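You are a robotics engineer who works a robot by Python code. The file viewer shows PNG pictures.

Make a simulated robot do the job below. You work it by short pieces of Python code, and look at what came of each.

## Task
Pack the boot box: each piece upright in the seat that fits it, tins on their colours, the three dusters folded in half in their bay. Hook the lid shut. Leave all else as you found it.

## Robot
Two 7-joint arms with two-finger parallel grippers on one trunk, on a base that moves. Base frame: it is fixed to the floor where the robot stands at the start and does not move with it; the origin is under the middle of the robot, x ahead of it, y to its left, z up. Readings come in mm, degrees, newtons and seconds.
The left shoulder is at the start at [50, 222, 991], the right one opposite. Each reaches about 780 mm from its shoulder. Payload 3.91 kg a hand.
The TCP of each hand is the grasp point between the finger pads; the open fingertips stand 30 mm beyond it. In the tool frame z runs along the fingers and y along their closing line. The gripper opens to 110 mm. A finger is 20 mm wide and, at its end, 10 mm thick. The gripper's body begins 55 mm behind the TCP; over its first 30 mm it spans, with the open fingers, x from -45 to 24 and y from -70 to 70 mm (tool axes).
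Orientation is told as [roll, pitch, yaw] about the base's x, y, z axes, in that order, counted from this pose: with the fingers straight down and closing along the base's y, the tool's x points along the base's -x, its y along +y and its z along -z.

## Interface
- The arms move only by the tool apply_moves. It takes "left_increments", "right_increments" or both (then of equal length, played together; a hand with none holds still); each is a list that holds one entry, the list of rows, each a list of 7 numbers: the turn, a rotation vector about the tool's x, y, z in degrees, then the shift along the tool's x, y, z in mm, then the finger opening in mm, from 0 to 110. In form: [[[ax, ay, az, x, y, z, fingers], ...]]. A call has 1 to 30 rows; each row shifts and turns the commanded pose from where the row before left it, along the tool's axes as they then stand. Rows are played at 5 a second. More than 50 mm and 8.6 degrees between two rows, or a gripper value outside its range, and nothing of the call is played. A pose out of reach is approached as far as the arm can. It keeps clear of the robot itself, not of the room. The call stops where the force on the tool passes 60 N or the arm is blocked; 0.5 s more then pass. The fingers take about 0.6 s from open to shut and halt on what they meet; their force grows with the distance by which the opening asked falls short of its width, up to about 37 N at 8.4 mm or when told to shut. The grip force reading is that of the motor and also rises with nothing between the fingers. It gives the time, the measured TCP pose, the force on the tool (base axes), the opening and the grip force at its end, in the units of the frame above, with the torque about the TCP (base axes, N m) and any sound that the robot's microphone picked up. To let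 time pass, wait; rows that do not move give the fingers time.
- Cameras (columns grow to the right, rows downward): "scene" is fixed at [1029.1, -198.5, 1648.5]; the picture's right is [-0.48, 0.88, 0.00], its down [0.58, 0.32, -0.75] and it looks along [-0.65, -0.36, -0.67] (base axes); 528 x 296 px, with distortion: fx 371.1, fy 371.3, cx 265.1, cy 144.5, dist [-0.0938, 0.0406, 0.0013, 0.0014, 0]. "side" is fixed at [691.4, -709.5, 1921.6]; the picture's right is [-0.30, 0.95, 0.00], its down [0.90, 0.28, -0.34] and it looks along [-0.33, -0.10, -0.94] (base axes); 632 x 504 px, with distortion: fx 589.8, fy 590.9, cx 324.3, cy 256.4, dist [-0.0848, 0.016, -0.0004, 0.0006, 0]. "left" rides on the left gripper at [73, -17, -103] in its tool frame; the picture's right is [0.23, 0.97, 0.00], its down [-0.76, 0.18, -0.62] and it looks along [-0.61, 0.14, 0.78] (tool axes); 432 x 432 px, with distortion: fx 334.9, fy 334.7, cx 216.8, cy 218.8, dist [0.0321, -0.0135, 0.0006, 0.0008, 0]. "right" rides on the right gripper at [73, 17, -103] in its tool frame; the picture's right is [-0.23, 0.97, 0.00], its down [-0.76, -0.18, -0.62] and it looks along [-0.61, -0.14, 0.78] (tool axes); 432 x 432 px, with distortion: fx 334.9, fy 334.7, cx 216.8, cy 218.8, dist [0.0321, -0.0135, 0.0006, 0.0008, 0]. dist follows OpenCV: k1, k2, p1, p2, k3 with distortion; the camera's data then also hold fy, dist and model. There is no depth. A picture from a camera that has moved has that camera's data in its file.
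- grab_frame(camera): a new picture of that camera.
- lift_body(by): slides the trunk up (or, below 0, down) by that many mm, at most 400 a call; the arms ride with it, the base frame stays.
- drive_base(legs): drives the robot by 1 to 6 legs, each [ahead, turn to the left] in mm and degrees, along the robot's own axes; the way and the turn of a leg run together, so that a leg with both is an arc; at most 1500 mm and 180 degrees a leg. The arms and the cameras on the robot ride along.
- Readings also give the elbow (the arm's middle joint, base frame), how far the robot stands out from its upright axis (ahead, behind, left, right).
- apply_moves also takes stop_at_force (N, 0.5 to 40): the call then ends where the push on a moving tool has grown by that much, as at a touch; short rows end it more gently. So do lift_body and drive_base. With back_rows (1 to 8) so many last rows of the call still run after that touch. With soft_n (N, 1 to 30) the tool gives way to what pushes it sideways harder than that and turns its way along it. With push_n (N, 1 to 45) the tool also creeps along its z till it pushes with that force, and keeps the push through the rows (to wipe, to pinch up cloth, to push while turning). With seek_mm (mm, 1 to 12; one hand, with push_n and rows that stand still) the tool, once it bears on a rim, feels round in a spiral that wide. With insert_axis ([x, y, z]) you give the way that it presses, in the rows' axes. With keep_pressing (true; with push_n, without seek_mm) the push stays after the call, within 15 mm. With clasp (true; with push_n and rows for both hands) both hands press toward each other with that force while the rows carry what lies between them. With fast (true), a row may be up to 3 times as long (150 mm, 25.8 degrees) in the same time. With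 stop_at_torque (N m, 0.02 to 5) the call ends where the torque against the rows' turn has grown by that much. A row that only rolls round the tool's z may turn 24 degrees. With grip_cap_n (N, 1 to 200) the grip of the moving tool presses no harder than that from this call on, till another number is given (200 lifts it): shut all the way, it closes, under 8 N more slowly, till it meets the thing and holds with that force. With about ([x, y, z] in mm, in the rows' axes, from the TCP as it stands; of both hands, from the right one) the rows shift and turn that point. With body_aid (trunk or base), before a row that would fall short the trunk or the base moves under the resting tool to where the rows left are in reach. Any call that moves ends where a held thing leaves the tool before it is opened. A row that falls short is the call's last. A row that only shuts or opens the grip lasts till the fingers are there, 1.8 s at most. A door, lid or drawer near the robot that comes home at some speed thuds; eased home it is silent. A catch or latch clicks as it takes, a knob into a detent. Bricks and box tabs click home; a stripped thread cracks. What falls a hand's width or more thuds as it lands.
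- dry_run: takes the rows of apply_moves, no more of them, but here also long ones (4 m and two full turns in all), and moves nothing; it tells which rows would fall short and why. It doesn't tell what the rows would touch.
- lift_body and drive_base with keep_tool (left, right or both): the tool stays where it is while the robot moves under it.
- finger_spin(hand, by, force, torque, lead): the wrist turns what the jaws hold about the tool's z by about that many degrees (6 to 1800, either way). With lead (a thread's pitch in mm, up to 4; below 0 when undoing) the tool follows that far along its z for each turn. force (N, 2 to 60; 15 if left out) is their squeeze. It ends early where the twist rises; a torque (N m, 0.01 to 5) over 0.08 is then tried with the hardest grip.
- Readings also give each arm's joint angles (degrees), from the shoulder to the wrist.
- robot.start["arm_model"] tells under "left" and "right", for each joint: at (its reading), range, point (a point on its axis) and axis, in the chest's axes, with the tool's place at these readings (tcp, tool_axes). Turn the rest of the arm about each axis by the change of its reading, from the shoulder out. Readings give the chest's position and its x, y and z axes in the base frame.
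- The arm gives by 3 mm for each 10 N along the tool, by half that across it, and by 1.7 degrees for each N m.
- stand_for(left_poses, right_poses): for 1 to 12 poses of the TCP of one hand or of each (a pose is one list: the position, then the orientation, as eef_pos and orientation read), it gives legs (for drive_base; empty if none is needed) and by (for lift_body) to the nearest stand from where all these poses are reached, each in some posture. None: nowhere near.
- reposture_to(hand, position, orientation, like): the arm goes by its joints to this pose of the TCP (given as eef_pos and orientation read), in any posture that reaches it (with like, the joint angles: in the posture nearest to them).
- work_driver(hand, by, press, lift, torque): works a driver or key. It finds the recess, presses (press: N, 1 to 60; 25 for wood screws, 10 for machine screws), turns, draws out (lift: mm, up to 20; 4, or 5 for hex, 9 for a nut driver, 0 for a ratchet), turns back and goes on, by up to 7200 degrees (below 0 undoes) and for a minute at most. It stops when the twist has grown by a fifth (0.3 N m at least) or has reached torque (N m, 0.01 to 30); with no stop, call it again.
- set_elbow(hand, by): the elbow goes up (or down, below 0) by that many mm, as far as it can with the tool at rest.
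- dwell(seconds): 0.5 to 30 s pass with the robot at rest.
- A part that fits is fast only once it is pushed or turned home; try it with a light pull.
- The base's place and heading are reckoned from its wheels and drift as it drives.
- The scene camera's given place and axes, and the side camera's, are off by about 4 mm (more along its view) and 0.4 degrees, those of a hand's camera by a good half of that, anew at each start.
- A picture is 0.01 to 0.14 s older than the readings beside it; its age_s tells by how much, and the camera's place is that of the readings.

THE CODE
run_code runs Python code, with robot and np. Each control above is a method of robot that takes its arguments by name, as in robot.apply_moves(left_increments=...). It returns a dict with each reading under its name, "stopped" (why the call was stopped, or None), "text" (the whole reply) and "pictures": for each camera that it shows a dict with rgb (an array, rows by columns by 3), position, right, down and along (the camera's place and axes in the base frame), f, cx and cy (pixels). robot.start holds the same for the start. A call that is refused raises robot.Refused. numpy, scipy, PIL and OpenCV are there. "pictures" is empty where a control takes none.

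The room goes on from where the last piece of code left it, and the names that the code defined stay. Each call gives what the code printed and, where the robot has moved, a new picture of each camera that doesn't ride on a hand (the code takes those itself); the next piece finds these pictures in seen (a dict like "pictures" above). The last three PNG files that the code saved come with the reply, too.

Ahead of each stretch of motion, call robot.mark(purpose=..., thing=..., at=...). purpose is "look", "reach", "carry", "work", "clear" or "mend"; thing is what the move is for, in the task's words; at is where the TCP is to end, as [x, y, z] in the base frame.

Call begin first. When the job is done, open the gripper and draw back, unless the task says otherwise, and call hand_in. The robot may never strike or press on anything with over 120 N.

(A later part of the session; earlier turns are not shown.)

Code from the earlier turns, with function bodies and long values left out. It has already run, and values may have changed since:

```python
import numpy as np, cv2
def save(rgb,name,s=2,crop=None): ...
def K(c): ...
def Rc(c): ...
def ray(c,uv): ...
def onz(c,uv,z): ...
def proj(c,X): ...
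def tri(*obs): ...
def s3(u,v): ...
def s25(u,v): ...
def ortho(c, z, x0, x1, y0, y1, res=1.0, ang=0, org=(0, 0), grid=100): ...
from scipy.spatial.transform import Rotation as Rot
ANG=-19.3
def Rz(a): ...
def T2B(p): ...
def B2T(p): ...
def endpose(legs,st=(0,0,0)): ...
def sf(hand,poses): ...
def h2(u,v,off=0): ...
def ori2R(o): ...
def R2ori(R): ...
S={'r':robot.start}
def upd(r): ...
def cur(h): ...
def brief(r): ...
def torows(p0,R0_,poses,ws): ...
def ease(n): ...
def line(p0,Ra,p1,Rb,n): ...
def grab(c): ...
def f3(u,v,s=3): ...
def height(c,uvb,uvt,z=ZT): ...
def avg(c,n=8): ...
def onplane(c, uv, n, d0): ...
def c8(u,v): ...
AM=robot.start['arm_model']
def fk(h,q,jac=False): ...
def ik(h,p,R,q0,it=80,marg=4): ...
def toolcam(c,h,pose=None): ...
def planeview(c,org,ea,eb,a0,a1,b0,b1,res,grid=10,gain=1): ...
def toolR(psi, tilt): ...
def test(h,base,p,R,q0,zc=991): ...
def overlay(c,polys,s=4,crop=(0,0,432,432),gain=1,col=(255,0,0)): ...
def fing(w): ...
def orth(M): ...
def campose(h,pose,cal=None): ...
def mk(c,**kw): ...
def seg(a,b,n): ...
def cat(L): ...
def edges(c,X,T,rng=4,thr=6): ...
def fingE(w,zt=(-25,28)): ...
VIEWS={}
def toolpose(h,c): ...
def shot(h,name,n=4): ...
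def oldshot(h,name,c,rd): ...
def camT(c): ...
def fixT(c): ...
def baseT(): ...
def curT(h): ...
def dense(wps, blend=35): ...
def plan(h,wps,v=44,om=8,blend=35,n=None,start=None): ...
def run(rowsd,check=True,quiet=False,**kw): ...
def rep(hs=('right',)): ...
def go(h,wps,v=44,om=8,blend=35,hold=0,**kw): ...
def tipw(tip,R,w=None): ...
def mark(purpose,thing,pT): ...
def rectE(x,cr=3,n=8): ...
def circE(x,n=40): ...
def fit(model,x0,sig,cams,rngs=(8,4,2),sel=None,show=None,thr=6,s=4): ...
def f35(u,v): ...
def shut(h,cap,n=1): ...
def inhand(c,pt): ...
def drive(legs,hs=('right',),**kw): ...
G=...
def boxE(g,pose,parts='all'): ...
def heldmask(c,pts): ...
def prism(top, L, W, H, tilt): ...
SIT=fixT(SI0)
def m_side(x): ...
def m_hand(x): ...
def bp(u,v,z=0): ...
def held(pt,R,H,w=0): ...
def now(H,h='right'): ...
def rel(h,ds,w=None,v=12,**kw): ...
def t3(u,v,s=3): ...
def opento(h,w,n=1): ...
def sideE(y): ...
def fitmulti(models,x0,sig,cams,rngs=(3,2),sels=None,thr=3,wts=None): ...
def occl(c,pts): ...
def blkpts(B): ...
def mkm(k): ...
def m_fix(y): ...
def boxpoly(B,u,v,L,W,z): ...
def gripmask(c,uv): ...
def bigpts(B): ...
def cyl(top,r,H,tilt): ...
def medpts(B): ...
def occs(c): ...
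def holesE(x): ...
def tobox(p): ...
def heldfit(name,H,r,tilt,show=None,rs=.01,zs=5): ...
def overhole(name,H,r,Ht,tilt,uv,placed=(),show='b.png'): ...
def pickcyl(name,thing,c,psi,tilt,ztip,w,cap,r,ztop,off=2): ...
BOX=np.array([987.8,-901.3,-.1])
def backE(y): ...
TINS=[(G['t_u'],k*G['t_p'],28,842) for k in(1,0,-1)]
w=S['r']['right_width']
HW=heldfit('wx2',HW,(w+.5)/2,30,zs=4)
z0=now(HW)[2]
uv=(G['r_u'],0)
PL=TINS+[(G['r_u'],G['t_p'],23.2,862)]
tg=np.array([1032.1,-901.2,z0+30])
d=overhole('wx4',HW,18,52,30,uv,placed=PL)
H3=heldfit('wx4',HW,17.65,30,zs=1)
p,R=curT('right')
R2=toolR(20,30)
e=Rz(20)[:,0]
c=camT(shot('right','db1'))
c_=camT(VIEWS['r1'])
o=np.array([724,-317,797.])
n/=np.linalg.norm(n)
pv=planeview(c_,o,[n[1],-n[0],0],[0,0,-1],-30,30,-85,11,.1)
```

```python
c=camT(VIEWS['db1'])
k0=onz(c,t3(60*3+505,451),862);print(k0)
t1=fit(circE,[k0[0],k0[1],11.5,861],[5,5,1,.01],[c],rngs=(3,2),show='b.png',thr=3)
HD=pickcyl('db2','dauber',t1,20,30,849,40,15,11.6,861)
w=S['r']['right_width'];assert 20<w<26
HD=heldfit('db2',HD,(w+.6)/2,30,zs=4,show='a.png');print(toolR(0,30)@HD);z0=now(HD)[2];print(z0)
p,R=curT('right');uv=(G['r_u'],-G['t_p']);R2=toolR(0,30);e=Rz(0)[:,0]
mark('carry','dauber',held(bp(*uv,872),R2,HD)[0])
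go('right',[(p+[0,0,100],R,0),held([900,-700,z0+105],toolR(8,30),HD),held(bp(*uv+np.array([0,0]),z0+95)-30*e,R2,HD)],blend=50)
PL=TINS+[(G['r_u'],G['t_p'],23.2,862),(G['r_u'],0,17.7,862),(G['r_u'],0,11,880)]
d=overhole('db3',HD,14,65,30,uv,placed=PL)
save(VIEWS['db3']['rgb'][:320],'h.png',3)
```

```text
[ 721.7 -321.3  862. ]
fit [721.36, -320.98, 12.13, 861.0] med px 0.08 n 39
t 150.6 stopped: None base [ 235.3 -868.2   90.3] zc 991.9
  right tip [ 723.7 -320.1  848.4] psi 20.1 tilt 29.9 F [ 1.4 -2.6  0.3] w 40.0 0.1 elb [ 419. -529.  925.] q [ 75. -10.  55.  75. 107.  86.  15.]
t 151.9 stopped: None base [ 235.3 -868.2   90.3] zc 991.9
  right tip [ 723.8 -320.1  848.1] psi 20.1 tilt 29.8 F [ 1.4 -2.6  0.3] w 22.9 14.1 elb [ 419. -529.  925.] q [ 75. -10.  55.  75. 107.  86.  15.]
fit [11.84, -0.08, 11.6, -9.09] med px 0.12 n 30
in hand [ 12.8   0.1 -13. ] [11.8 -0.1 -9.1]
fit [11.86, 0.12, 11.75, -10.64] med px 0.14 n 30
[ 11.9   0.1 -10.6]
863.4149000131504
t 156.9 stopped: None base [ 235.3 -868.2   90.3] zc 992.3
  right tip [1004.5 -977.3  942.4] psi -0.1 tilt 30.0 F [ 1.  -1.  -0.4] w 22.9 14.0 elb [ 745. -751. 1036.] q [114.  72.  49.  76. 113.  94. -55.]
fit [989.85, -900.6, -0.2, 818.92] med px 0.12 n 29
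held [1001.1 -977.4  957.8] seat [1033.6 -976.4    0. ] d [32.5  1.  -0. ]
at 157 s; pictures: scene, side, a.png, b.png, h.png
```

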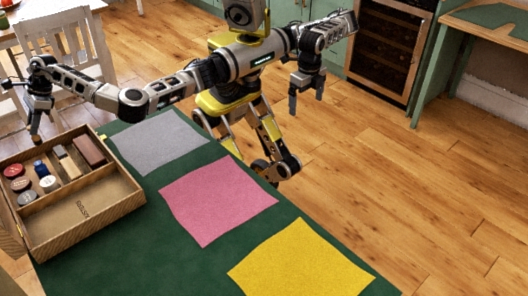

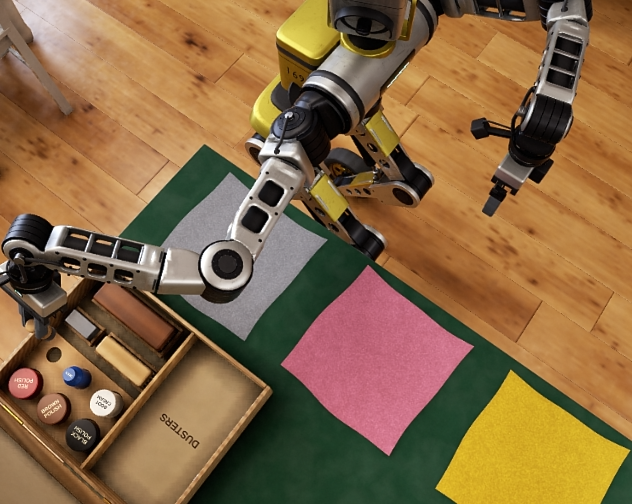

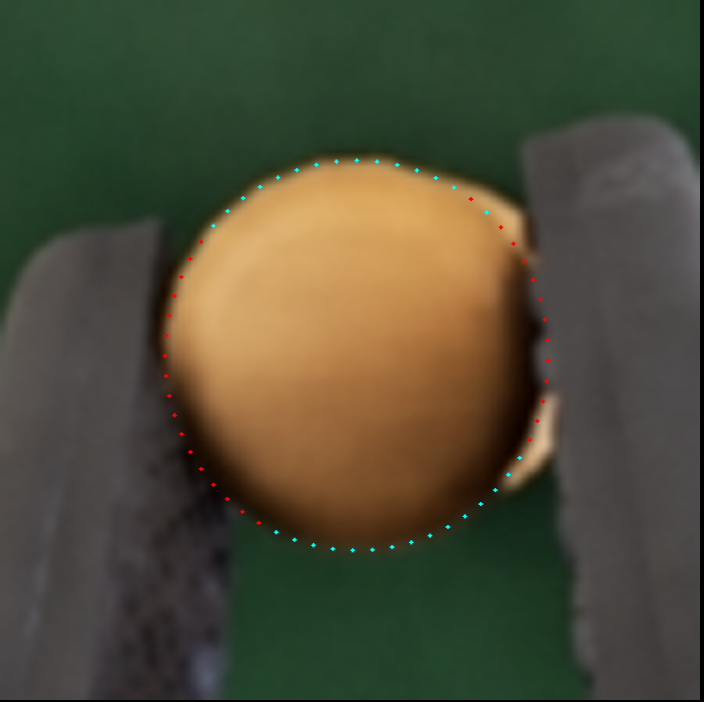

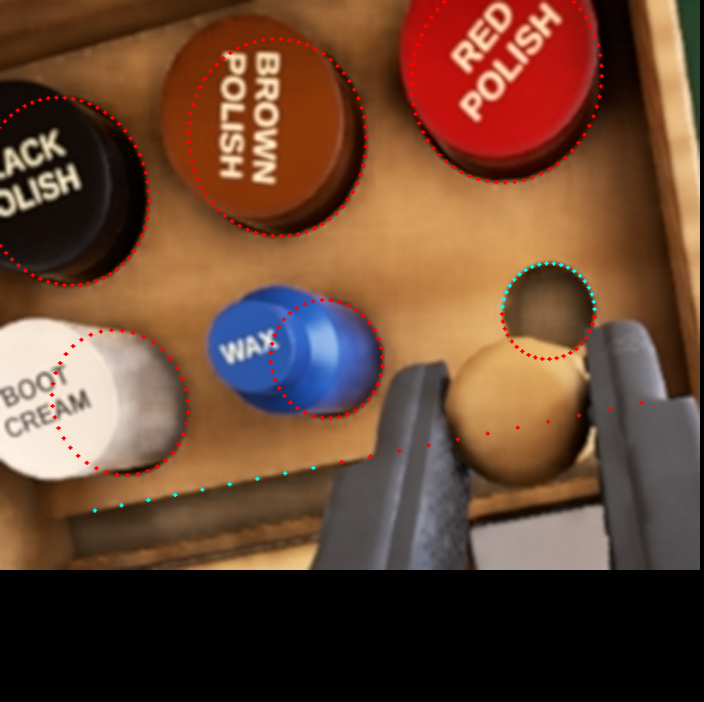

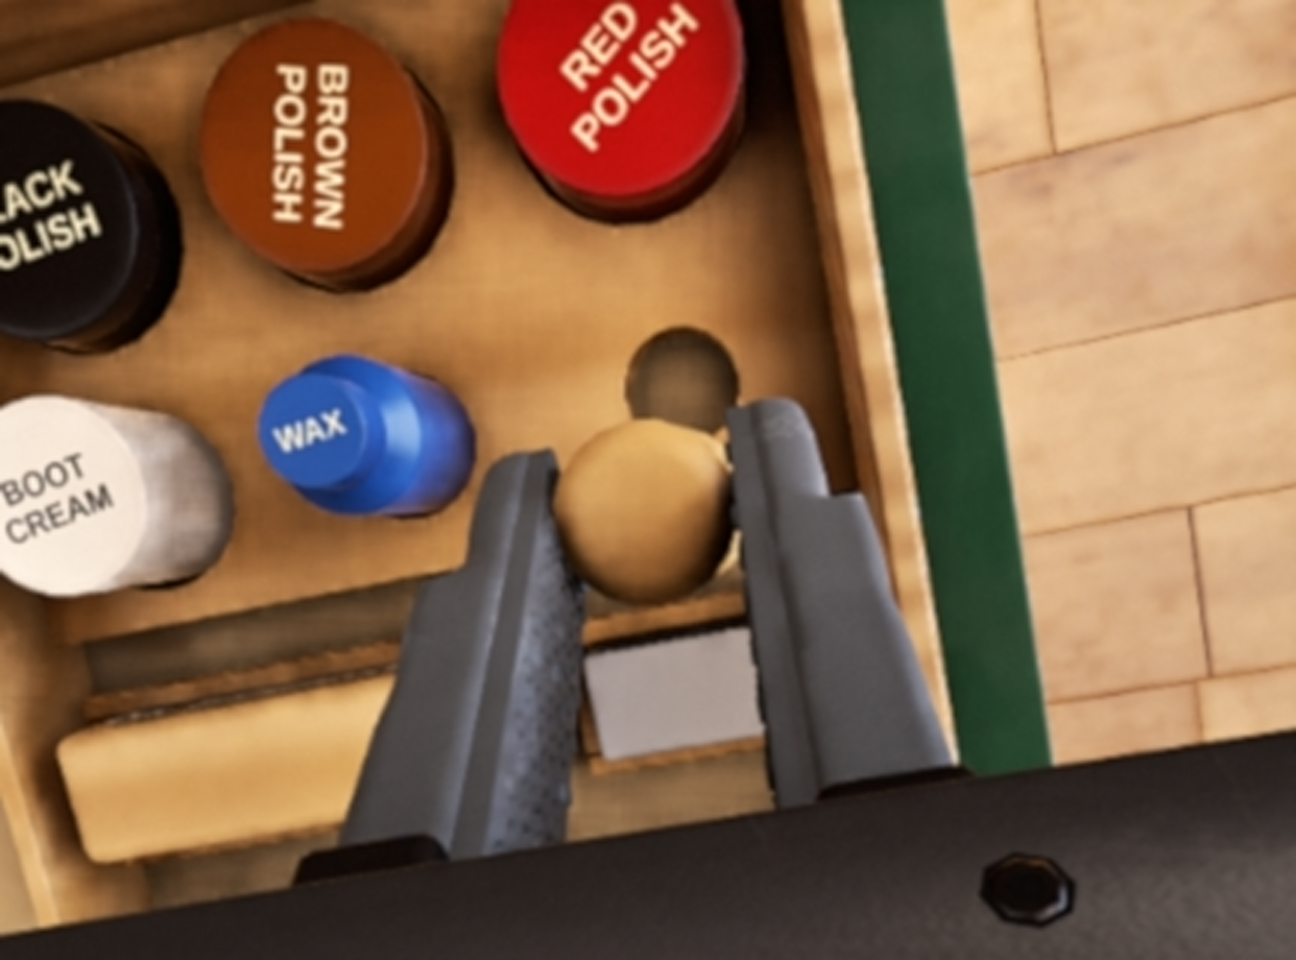

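```python
tg=np.array([1032.0,-976.5,z0+30])
go('right',[held(tg+[0,0,25]-3*e,R2,HD),held(tg,R2,HD)],v=25,blend=25)
PL=TINS[:0]+[(G['t_u'],k*G['t_p'],26,842) for k in(1,0,-1)][:0]
c=camT(shot('right','db4'));heldmask(c,cyl(HD,14,65,30));occs(c)
for (a,b,rr,zt) in TINS+[(G['r_u'],G['t_p'],23.2,862),(G['r_u'],0,17.7,862)]: occl(c,[bp(a+(rr-3)*np.cos(t),b+(rr-3)*np.sin(t),z) for t in np.arange(20)*np.pi/10 for z in(823,zt)])
x=fit(holesE,[*BOX,819.3],[4,4,.15,.7],[c],rngs=(4,3,2),show='b.png',thr=3)
seat=Rz(x[2])@[uv[0],uv[1],0]+[x[0],x[1],0];hp=c['pose'][0]+c['pose'][1]@HD;d=(seat-hp)*[1,1,0];print(hp,seat,d)
save(c['rgb'][:320],'h.png',3)
```

```text
t 158.3 stopped: None base [ 235.3 -868.2   90.3] zc 992.3
  right tip [1034.9 -976.2  877.5] psi -0.1 tilt 30.1 F [ 1.3 -1.  -0.1] w 22.9 13.6 elb [ 746. -753. 1030.] q [114.  72.  62.  71. 110.  80. -56.]
fit [988.32, -900.14, -0.14, 819.27] med px 0.41 n 128
[1031.5 -976.5  892.9] [1032.2 -975.9    0. ] [ 0.6  0.5 -0. ]
at 158 s; pictures: scene, side, b.png, h.png
```

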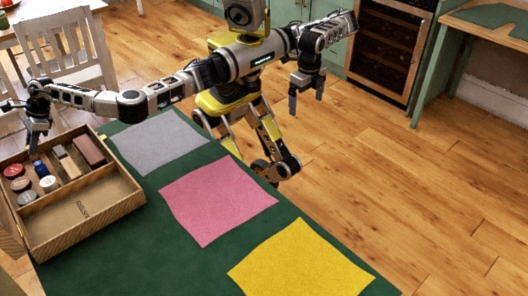

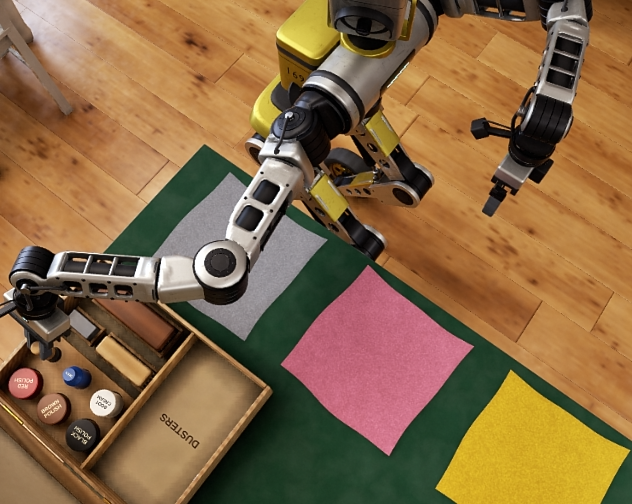

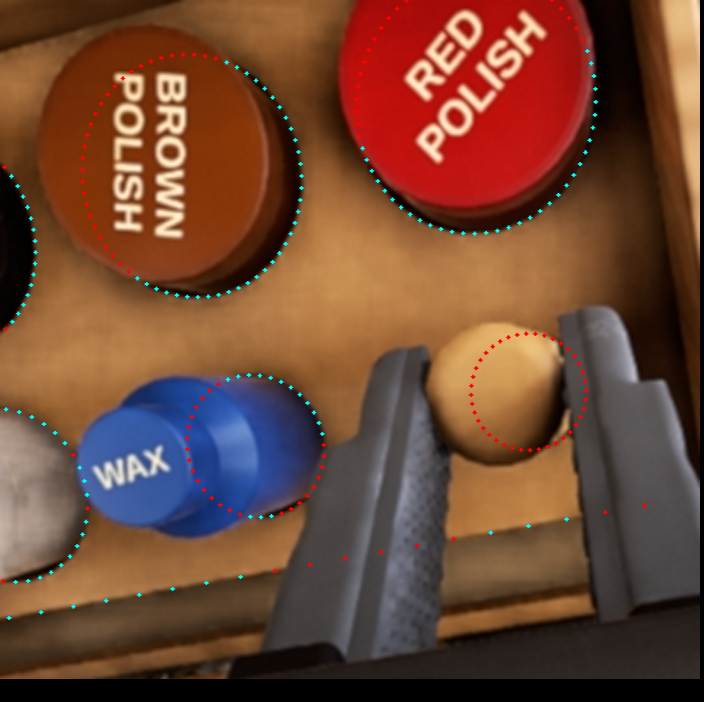

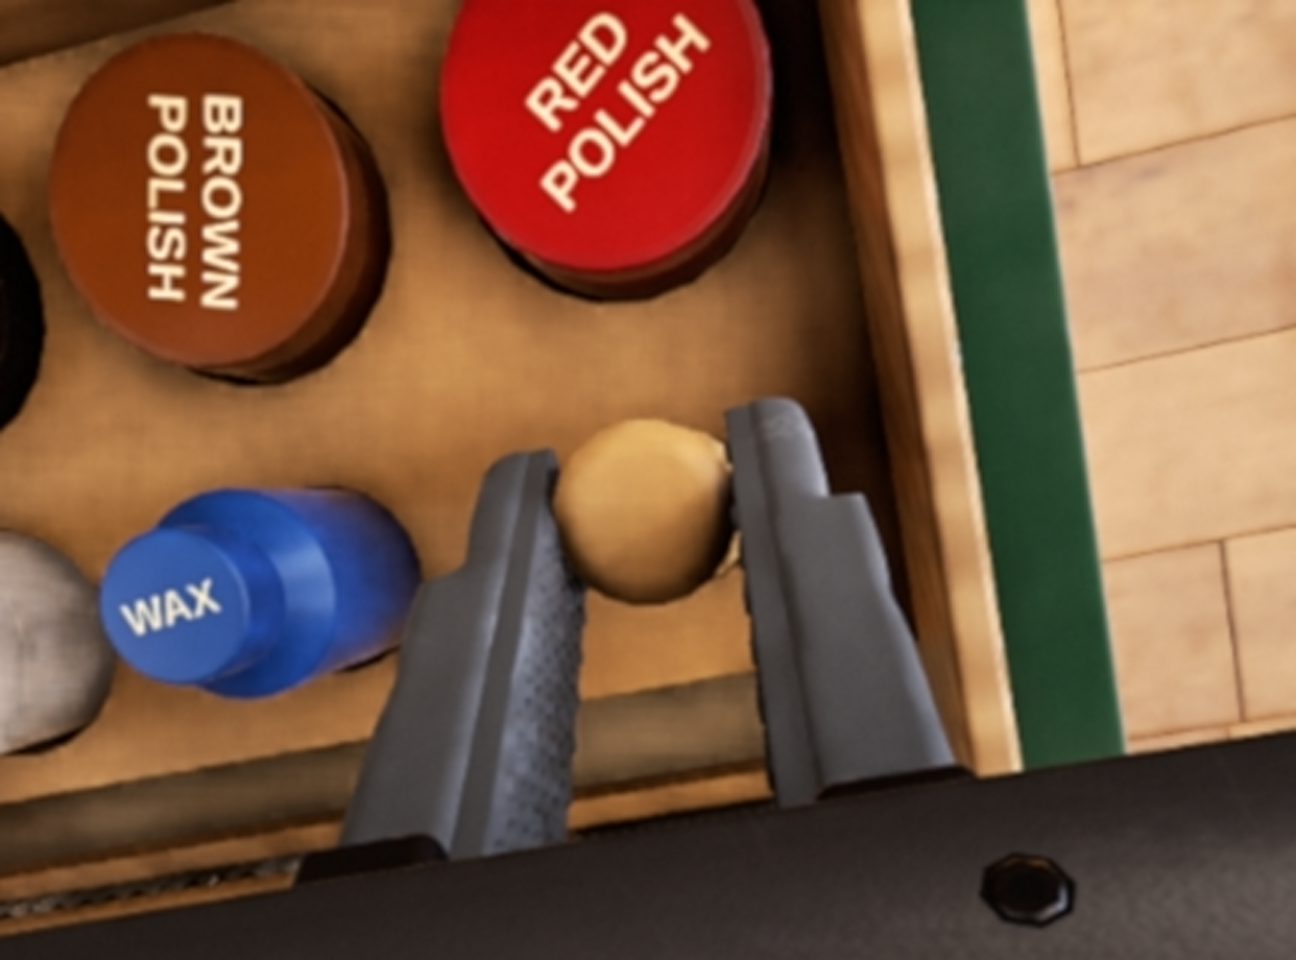

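```python
rel('right',[[.4,.5,-2],[0,0,-22]],v=6,stop_at_force=6)
print(now(HD)[2]-z0,S['r']['right_wrist_torque'])
assert now(HD)[2]-z0<14
p,R=curT('right');mark('clear','dauber',p+[-30,15,90])
opento('right',34)
go('right',[(p+[-4,0,35],R,36),(p+[-30,15,90],R,36)],v=35,blend=15)
c=camT(shot('right','db6'));save(c['rgb'][:320],'h.png',3)
SIa=avg('side');SCa=avg('scene')
save(ortho(fixT(SIa),797,480,1200,-1080,80,.8,grid=100),'a.png',1)
```

```text
t 160.2 stopped: stopped in row 6 (right hand): the force on the tool changed by as much as was asked; the commanded pose now lies on the row's line, as far along as the tool got base [ 235.1 -868.3   90.3] zc 992.3
  right tip [1035.7 -976.1  858.8] psi 0.1 tilt 30.5 F [ 0.9 -3.2  3.7] w 22.9 14.1 elb [ 746. -751. 1030.] q [114.  72.  66.  72. 109.  76. -58.]
  > stopped in row 6 (right hand): the force on the tool changed by as much as was asked; the commanded pose now lies on the row's line, as far along as the tool got
10.645091506895028 [0.3, -0.07, 0.27]
t 161.9 stopped: None base [ 235.2 -868.3   90.3] zc 992.3
  right tip [1005.8 -960.8  950.1] psi 0.3 tilt 30.2 F [ 1.6 -0.7 -1. ] w 36.6 0.1 elb [ 740. -737. 1043.] q [114.  69.  49.  77. 111.  92. -55.]
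at 162 s; pictures: scene, side, h.png, a.png
```

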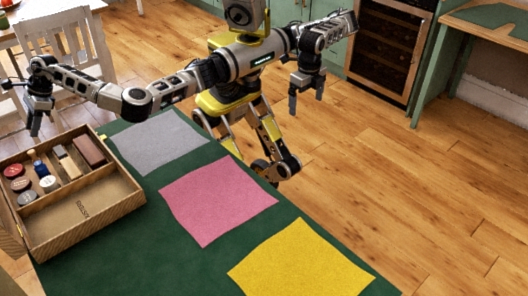

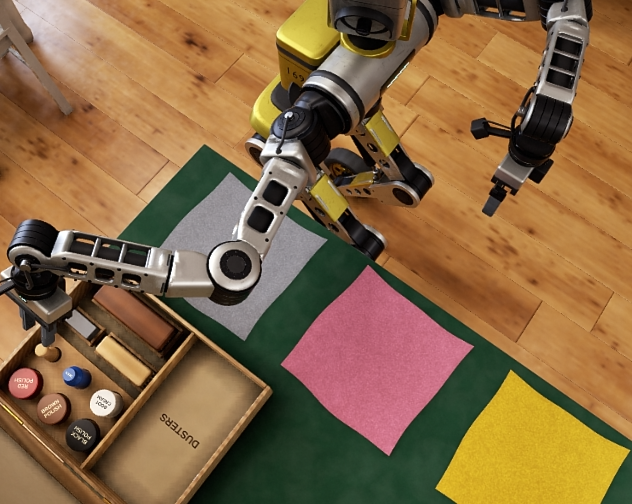

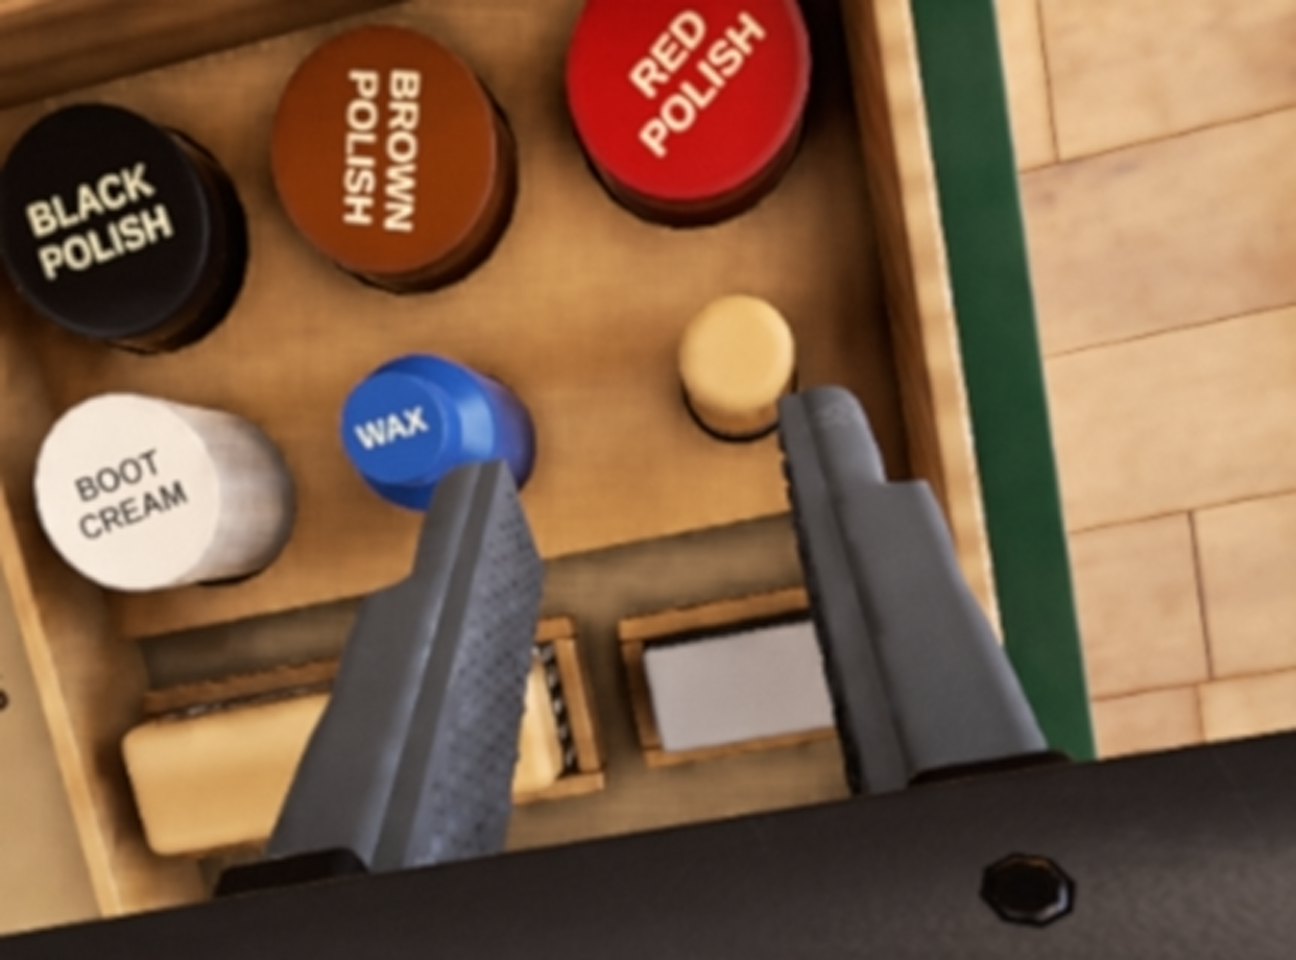

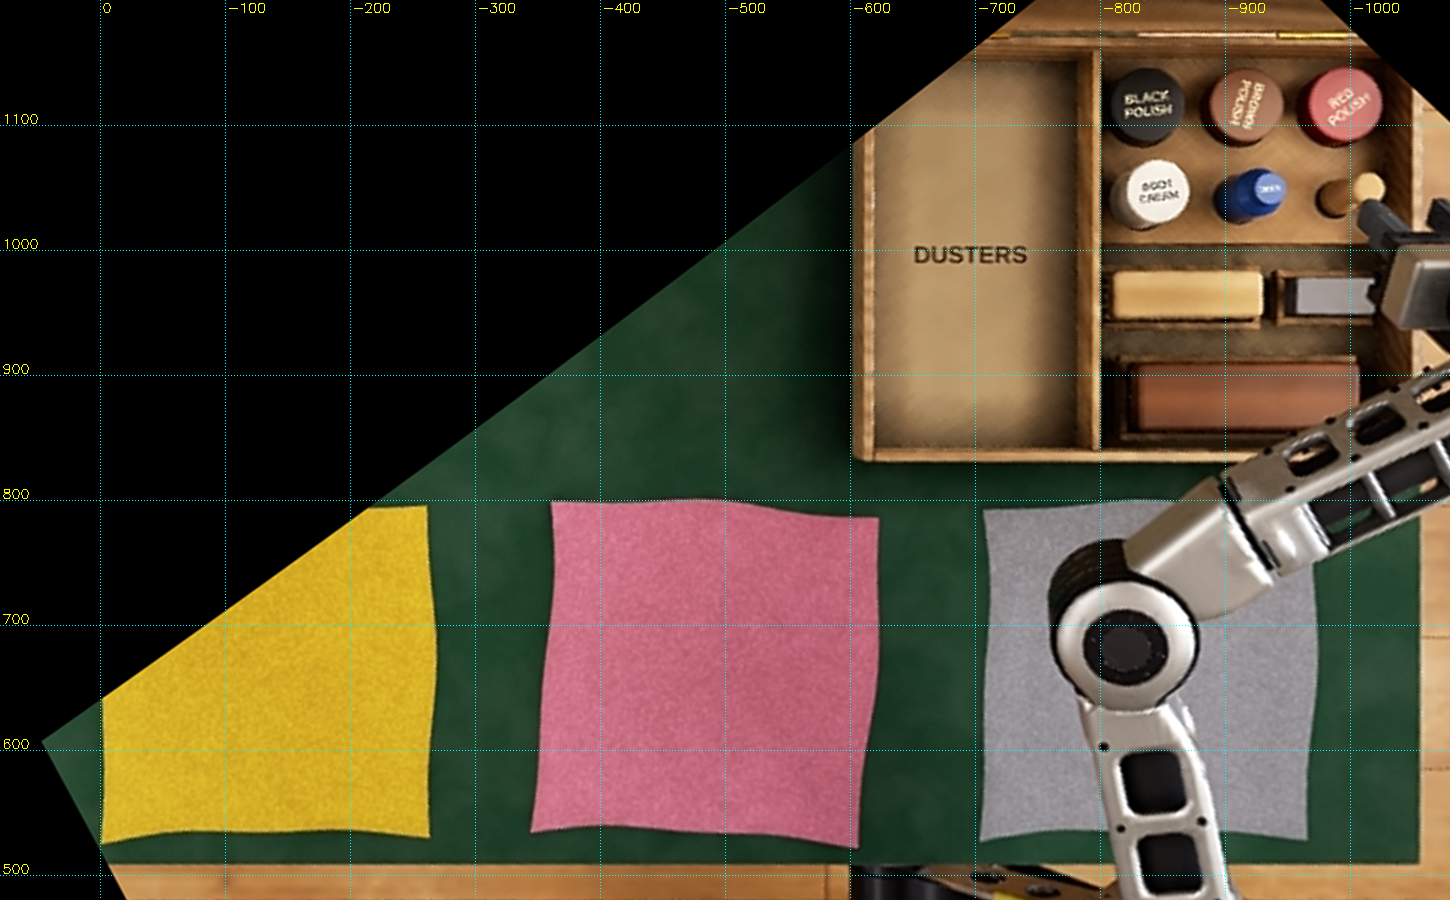

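```python
def clothR(head,tilt=0,ytilt=0):
    # closing line along heading 'head'; camera to the left of it; fingers lean toward 'head' by tilt and to the right by ytilt
    Rb=np.column_stack([[0,1,0],[1,0,0],[0,0,-1.]])
    return Rz(head)@Rot.from_euler('y',-tilt,degrees=True).as_matrix()@Rot.from_euler('x',-ytilt,degrees=True).as_matrix()@Rb
print(clothR(0,30,15),np.linalg.det(clothR(0)))
rs=np.random.RandomState(0)
def scan(h,base,tip,R,zc,n=60):
    out=[];rg=np.array(AM[h]['range']);p=np.array(tip)-30*R[:,2]
    for i in range(n):
        Rb=Rz(base[2]);q,ep,er=ik(h,Rb.T@(p-[base[0],base[1],zc]),Rb.T@R,rs.uniform(rg[:,0],rg[:,1]),it=40)
        if ep<1 and er<.5 and q[5]>0 and q[1]<90:
            el=Rb@fk(h,q,True)[3][3]+[base[0],base[1],zc];out.append(np.r_[el,q].round())
    out.sort(key=lambda a:a[2]);return np.array(out)
for nm,h,base,tip,R in [('pinchR','right',(235,-485,0),(655,-592,797),clothR(0)),('pinchL','left',(235,-485,0),(660,-380,797),clothR(0)),
   ('endR','right',(700,-1300,80),(1096,-738,828),clothR(90,35)),('startR','right',(700,-1300,80),(1096,-630,935),clothR(90,42)),('startL','left',(700,-1300,80),(881,-630,935),clothR(90,42,15))]:
    o=scan(h,base,tip,R,1171);print(nm);print(o[::max(1,len(o)//8)])
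print(sf('right',[list(T2B(np.array([1096,-738,828])-30*clothR(90,35)[:,2]))+list(R2ori(Rz(ANG)@clothR(90,35)))])['text'])
```

```text
[[ 0.1  0.9  0.5]
 [ 1.   0.  -0.3]
 [-0.2  0.5 -0.8]] 1.0
pinchR
[[ 450. -778.  933.   32.   16.  -41.   97. -146.  110.  -45.]
 [ 455. -784.  938.   33.   18.  -43.   97. -144.  109.  -44.]
 [ 457. -788.  941.   34.   18.  -44.   97. -143.  108.  -43.]
 [ 459. -791.  943.   35.   19.  -45.   97. -142.  108.  -42.]
 [ 464. -798.  951.   36.   21.  -48.   97. -139.  106.  -40.]
 [ 504. -838. 1016.   53.   30.  -72.   97. -121.   92.  -28.]
 [ 542. -843. 1104.   76.   31. -102.   97. -105.   73.  -20.]
 [ 563. -815. 1176.   93.   24. -125.   97.  -91.   57.  -18.]
 [ 571. -775. 1224.  104.   16. -140.   97.  -79.   43.  -19.]
 [ 571. -769. 1229.  105.   14. -142.   97.  -77.   42.  -20.]
 [ 571. -765. 1232.  105.   14. -143.   97.  -76.   41.  -20.]]
pinchL
[[ 466. -177.  949.   36.   19.  -47.   96. -140.  107.  139.]
 [ 492. -147.  990.   47.   26.  -62.   96. -128.   98.  147.]
 [ 510. -133. 1025.   56.   29.  -74.   96. -119.   90.  152.]
 [ 521. -129. 1048.   62.   31.  -82.   96. -115.   86.  155.]
 [ 559. -146. 1153.   88.   26. -117.   96.  -95.   62.  161.]
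 [ 568. -171. 1194.   97.   21. -130.   96.  -86.   52.  161.]
 [ 571. -198. 1223.  103.   15. -140.   96.  -78.   43.  160.]]
endR
[[ 1034. -1137.   938.    32.    15.    -2.    76.  -158.    74.  -102.]
 [ 1064. -1145.   949.    33.    22.   -12.    76.  -151.    71.   -95.]
 [ 1089. -1149.   963.    35.    28.   -20.    76.  -145.    67.   -89.]
 [ 1112. -1151.   982.    38.    34.   -30.    76.  -140.    63.   -83.]
 [ 1130. -1151.  1002.    42.    39.   -40.    76.  -135.    59.   -78.]
 [ 1146. -1148.  1025.    47.    43.   -51.    76.  -130.    55.   -74.]
 [ 1159. -1142.  1054.    55.    46.   -66.    76.  -124.    49.   -68.]
 [ 1160. -1142.  1056.    56.    46.   -67.    76.  -124.    49.   -68.]
 [ 1168. -1127.  1103.    71.    48.   -92.    76.  -116.    39.   -60.]
 [ 1139. -1081.  1195.    99.    38.  -142.    76.  -100.    17.   -44.]
 [ 1138. -1079.  1196.   100.    37.  -143.    76.  -100.    16.   -44.]
 [ 1138. -1079.  1196.   100.    37.  -143.    76.  -100.    16.   -44.]
 [ 1138. -1079.  1196.   100.    37.  -143.    76.  -100.    16.   -44.]]
startR
[[ 1049. -1054.  1033.    58.    17.   -16.    52.  -151.    65.   -98.]
 [  935. -1013.  1058.    65.   -11.    46.    52.   160.    67.  -130.]
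 [  934. -1013.  1059.    65.   -11.    47.    52.   159.    67.  -130.]
 [ 1092. -1064.  1065.    64.    27.   -44.    52.  -131.    57.   -87.]
 [ 1095. -1064.  1069.    65.    28.   -47.    52.  -129.    56.   -86.]
 [ 1099. -1065.  1075.    66.    29.   -51.    52.  -126.    55.   -85.]
 [ 1118. -1063.  1136.    82.    34.   -90.    52.  -101.    41.   -77.]
 [ 1118. -1062.  1144.    84.    34.   -95.    52.   -98.    40.   -77.]
 [ 1118. -1060.  1150.    86.    33.   -99.    52.   -95.    38.   -77.]
 [ 1115. -1057.  1167.    91.    33.  -109.    52.   -87.    34.   -76.]
 [ 1112. -1055.  1175.    93.    32.  -115.    52.   -82.    32.   -77.]
 [ 1112. -1055.  1176.    93.    32.  -116.    52.   -82.    32.   -77.]
 [ 1103. -1049.  1195.    98.    29.  -128.    52.   -70.    27.   -79.]
 [ 1101. -1048.  1198.    99.    29.  -130.    52.   -67.    26.   -80.]
 [  949.  -995.  1217.   102.    -8.   141.    52.    90.    36.  -157.]]
startL
[[ 604. -957. 1067.   67.  -10.  -53.   44. -160.   61.  142.]
 [ 603. -956. 1067.   67.  -10.  -54.   44. -159.   61.  142.]
 [ 597. -950. 1077.   69.   -8.  -61.   44. -153.   59.  146.]
 [ 589. -940. 1101.   75.   -6.  -76.   44. -141.   56.  152.]
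 [ 624. -948. 1205.  100.  -14. -142.   44.  -82.   31.  166.]
 [ 625. -948. 1206.  100.  -15. -143.   44.  -81.   31.  166.]
 [ 625. -949. 1206.  100.  -15. -143.   44.  -81.   31.  166.]]
legs: [[0.0, 49.4], [-691.5, 0.0], [0.0, -49.4]]
by: 0.0
at 162 s; pictures: scene, side
```

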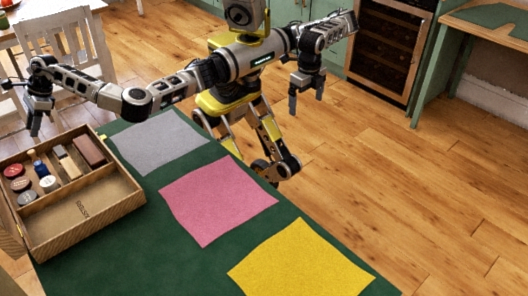

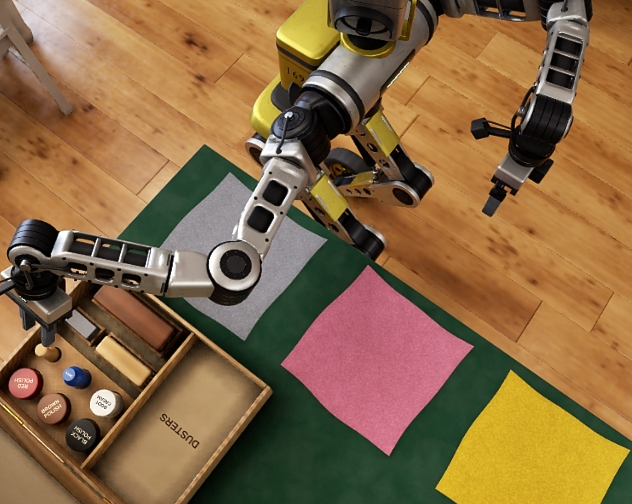

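```python
b0=baseT();ZC=992+160
def rob(x,y,z,b=None):
    b=baseT() if b is None else b
    return Rz(b[2])@[x,y,0]+[b[0],b[1],z]
tgt={};
for h,y,like in(('right',-107,[45,25,-55,95,48,-100,145]),('left',107,[45,25,-55,95,48,-100,-35])):
    R=clothR(b0[2]);p=rob(420,y,965);Rb=Rz(b0[2])
    q,ep,er=ik(h,Rb.T@(p-[b0[0],b0[1],ZC]),Rb.T@R,like);print(h,q,ep,er);tgt[h]=(p,R,q)
    q0=np.array(S['r'][h+'_joint angles'])
    for s in np.linspace(0,1,9):
        P_,RR,ax,pt=fk(h,q0+(q-q0)*s,True);o=np.array([b0[0],b0[1],ZC]);print('  ',(Rb@(P_+30*RR[:,2])+o).round(),(Rb@pt[5]+o).round(),(Rb@pt[3]+o).round())
```

```text
right [  67.5   29.2  -61.5  105.2   74.5 -110.8  158.3] 0.1680712233978638 0.015401410919455745
   [1006. -959. 1110.] [ 895. -958. 1300.] [ 740. -736. 1202.]
   [ 1015. -1013.  1291.] [ 862. -887. 1387.] [ 729. -706. 1206.]
   [ 952. -951. 1511.] [ 812. -794. 1447.] [ 715. -676. 1202.]
   [ 813. -775. 1665.] [ 747. -691. 1473.] [ 698. -646. 1192.]
   [ 627. -553. 1674.] [ 670. -590. 1462.] [ 679. -619. 1175.]
   [ 447. -380. 1533.] [ 584. -507. 1416.] [ 658. -596. 1152.]
   [ 328. -315. 1303.] [ 496. -452. 1342.] [ 635. -579. 1124.]
   [ 297. -355. 1080.] [ 413. -431. 1251.] [ 610. -568. 1092.]
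   [ 340. -448.  935.] [ 340. -448. 1155.] [ 585. -565. 1058.]
left [  67.5   29.1  -61.5  105.2   74.5 -110.8  -21.7] 0.16831047883119077 0.015403598725841055
   [ 307. -470. 1130.] [ 307. -471. 1350.] [  38. -562. 1300.]
   [ 404. -516. 1148.] [ 287. -458. 1326.] [  18. -546. 1271.]
   [ 461. -520. 1226.] [ 267. -449. 1301.] [  -2. -535. 1240.]
   [ 463. -459. 1299.] [ 245. -442. 1276.] [ -22. -529. 1208.]
   [ 420. -359. 1307.] [ 222. -437. 1251.] [ -42. -527. 1176.]
   [ 354. -280. 1232.] [ 198. -435. 1227.] [ -61. -531. 1144.]
   [ 281. -269. 1107.] [ 174. -437. 1202.] [ -81. -539. 1113.]
   [ 207. -337.  993.] [ 150. -441. 1178.] [-100. -552. 1084.]
   [ 126. -449.  935.] [ 126. -449. 1155.] [-118. -568. 1058.]
at 162 s; pictures: none, as the robot has not moved
```

```python
def repo(h,p,R,like):
    r=upd(robot.reposture_to(hand=h,position=[float(v) for v in T2B(p)],orientation=[float(v) for v in R2ori(Rz(ANG)@R)],like=[float(v) for v in like]));rep([h]);return r
mark('reach','pink duster',[655,-592,930])
upd(robot.lift_body(by=160));rep(['right','left'])
b0=baseT()
for h,y in(('left',107),('right',-107)):
    try: repo(h,rob(420,y,945),clothR(b0[2]),[52,26,-52,100,58,-105,150 if h=='right' else -30])
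    except robot.Refused as e: print(h,'refused',e)
print(S['r']['stands out'])
```

```text
t 164.4 stopped: None base [ 235.4 -868.2   90.3] zc 1151.8
  right tip [1005.9 -961.  1109.2] psi 0.3 tilt 30.1 F [ 0.7 -1.3 -1.7] w 36.6 0.1 elb [ 740. -738. 1201.] q [114.  69.  49.  77. 111.  93. -54.]
  left tip [ 308.1 -470.4 1128.9] psi -89.7 tilt 0.1 F [-0.9 -1.3  0. ] w 109.9 0.1 elb [  39. -561. 1300.] q [ 120.   -1.  -90.   72.  -61.   98. -105.]
t 169.5 stopped: None base [ 235.3 -868.3   90.3] zc 1152.3
  left tip [ 126.1 -449.2  915. ] psi -179.7 tilt 0.1 F [-1.3 -0.1  0.3] w 109.9 0.1 elb [-121. -572. 1051.] q [  66.   30.  -63.  105.   73. -108.  -22.]
t 183.4 stopped: None base [ 235.3 -868.2   90.3] zc 1153.1
  right tip [ 340.1 -448.3  914.8] psi -179.6 tilt 0.1 F [ 1.9  0.4 -3.9] w 36.6 0.0 elb [ 594. -568. 1064.] q [  69.   31.  -67.  105.   75. -105.  158.]
[490.0, 290.0, 420.0, 430.0]
at 183 s; pictures: scene, side
```

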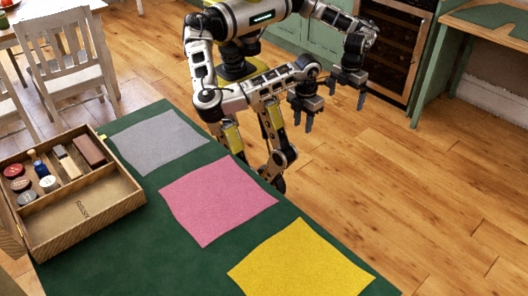

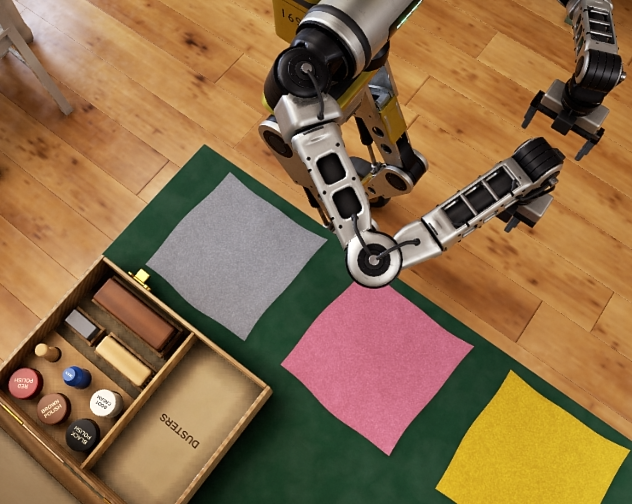

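```python
drive([[383,0],[0,-90.3]],hs=('left','right'))
cl=camT(shot('left','pkL1'));cr=camT(shot('right','pkR1'))
save(np.hstack([cl['rgb'][:320],cr['rgb'][:320]]),'h.png',2)
save(np.hstack([ortho(cl,798,480,860,-700,-280,.7,grid=50),ortho(cr,798,480,860,-700,-280,.7,grid=50),ortho(SIT,798,480,860,-700,-280,.7,grid=50)]),'a.png',1)
```

```text
t 189.6 stopped: None base [ 236.1 -492.7    3. ] zc 1153.1
  left tip [ 649.9 -363.7  915. ] psi 93.0 tilt 0.1 F [ 0.9 -0.   0.9] w 109.9 0.1 elb [ 515. -124. 1051.] q [  66.   30.  -63.  105.   72. -108.  -22.]
  right tip [ 661.  -577.   914.8] psi 93.3 tilt 0.1 F [-1.3 -1.1 -1.4] w 36.6 0.0 elb [ 553. -836. 1064.] q [  69.   31.  -67.  105.   75. -105.  158.]
at 190 s; pictures: scene, side, h.png, a.png
```

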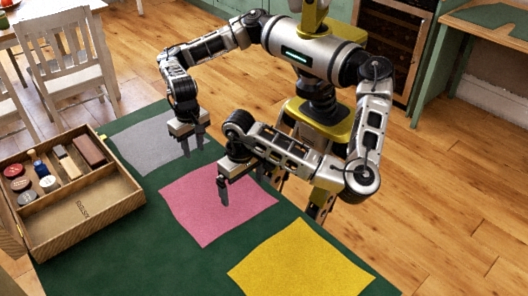

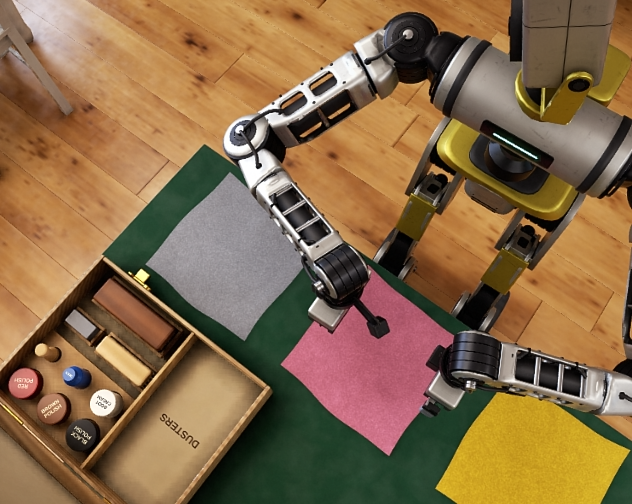

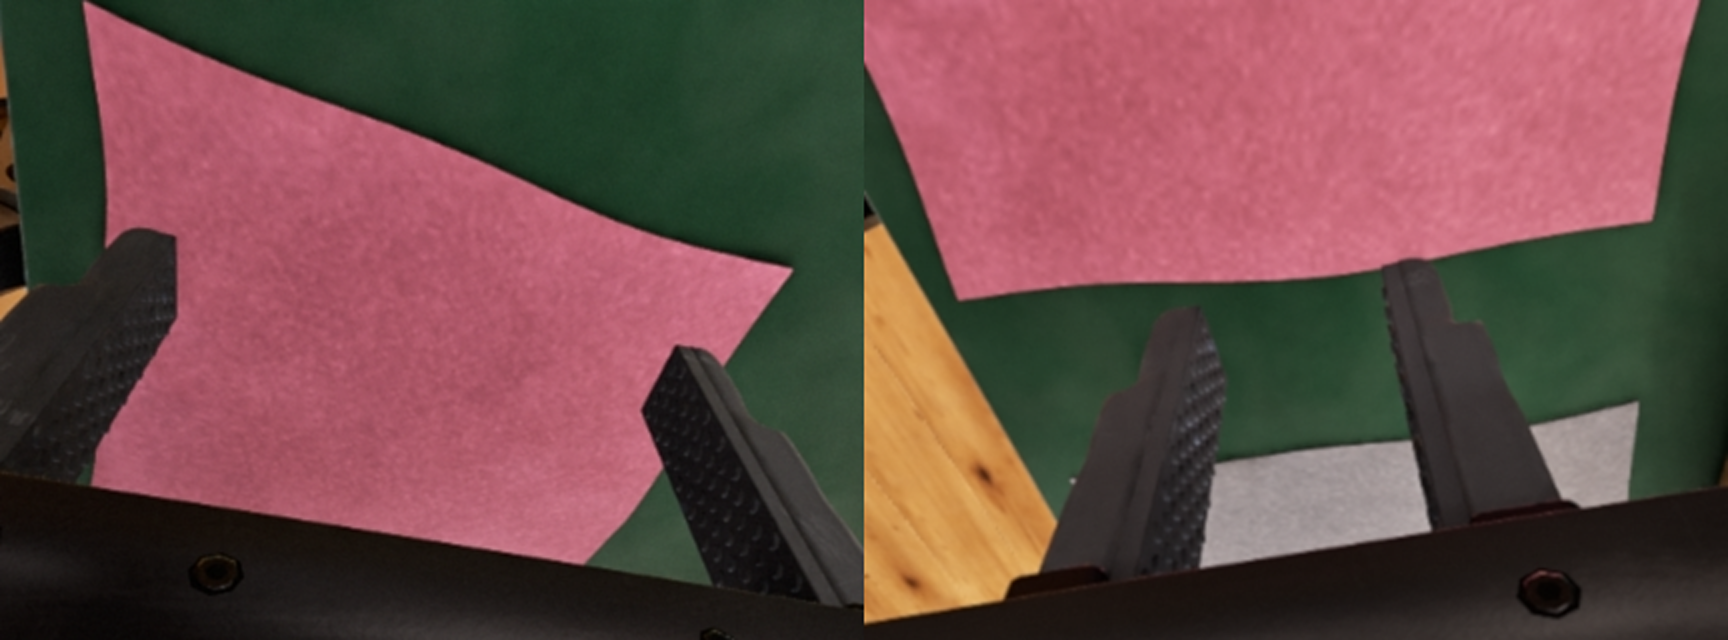

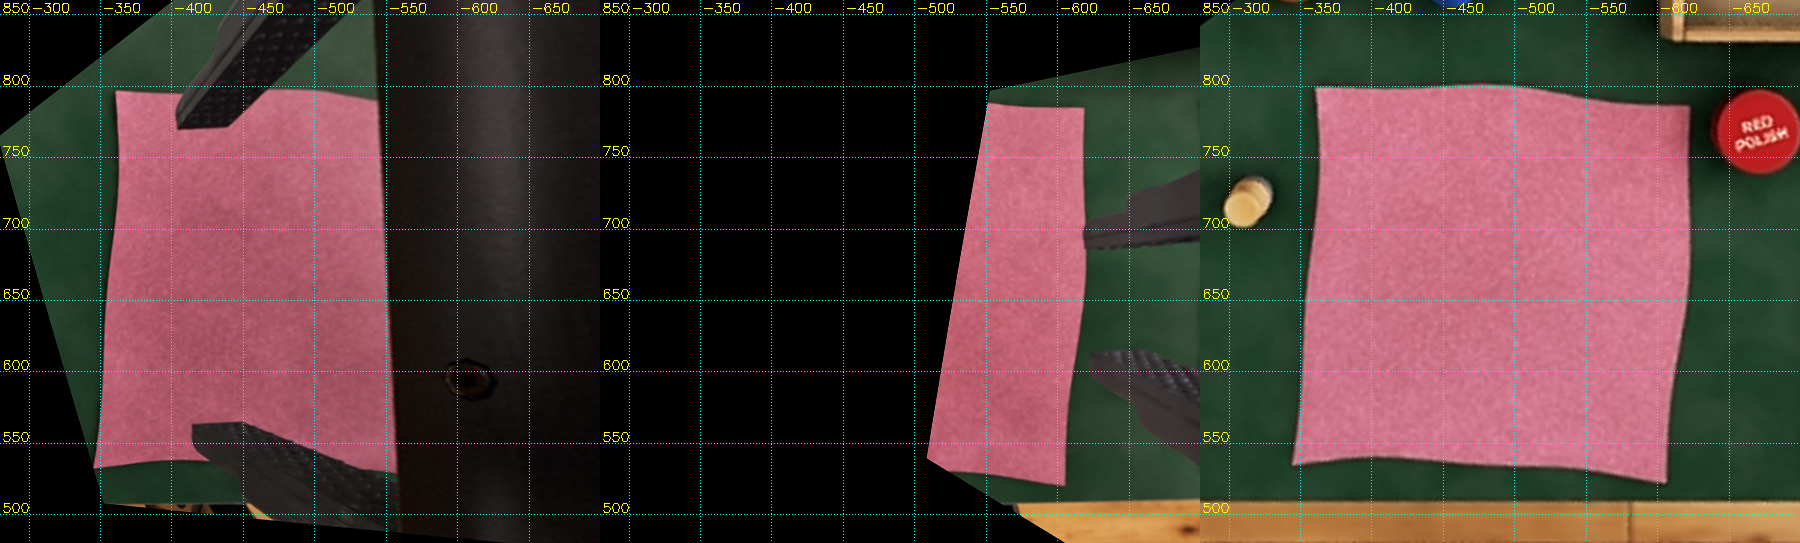

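```python
def go2(wl,wr,v=44,om=8,blend=35,hold=0,**kw):
    n=max(len(plan('left',wl,v,om,blend)[0]),len(plan('right',wr,v,om,blend)[0]))
    L=plan('left',wl,v,om,blend,n)[0];Rr=plan('right',wr,v,om,blend,n)[0]
    return run({'left':L+[[0]*6+[L[-1][6]]]*hold,'right':Rr+[[0]*6+[Rr[-1][6]]]*hold},**kw)
def both(name):
    cl=camT(shot('left',name+'L'));cr=camT(shot('right',name+'R'));save(np.hstack([cl['rgb'][:320],cr['rgb'][:320]]),'h.png',2);return cl,cr
Rp=clothR(-3);PLp=np.array([663.2,-379,0]);PRp=np.array([653.2,-594,0])
mark('reach','pink duster',[658,-486,827])
go2([tipw(PLp+[0,0,850],Rp,42),tipw(PLp+[0,0,805],Rp,40)],[tipw(PRp+[0,0,850],Rp,40),tipw(PRp+[0,0,805],Rp,40)],v=30)
cl,cr=both('pk2')
```

```text
t 191.1 stopped: None base [ 236.1 -492.7    3. ] zc 1153.9
  left tip [ 663.4 -379.1  804.3] psi 87.0 tilt 0.0 F [0.1 1.5 2. ] w 40.7 0.1 elb [ 508. -136. 1025.] q [ 61.  28. -76.  95.  64. -92. -32.]
  right tip [ 652.9 -594.2  804.4] psi 87.1 tilt 0.1 F [-0.1 -2.2 -2.4] w 40.0 0.0 elb [ 523. -852. 1017.] q [ 56.  34. -73. 103.  63. -93. 160.]
at 191 s; pictures: scene, side, h.png
```

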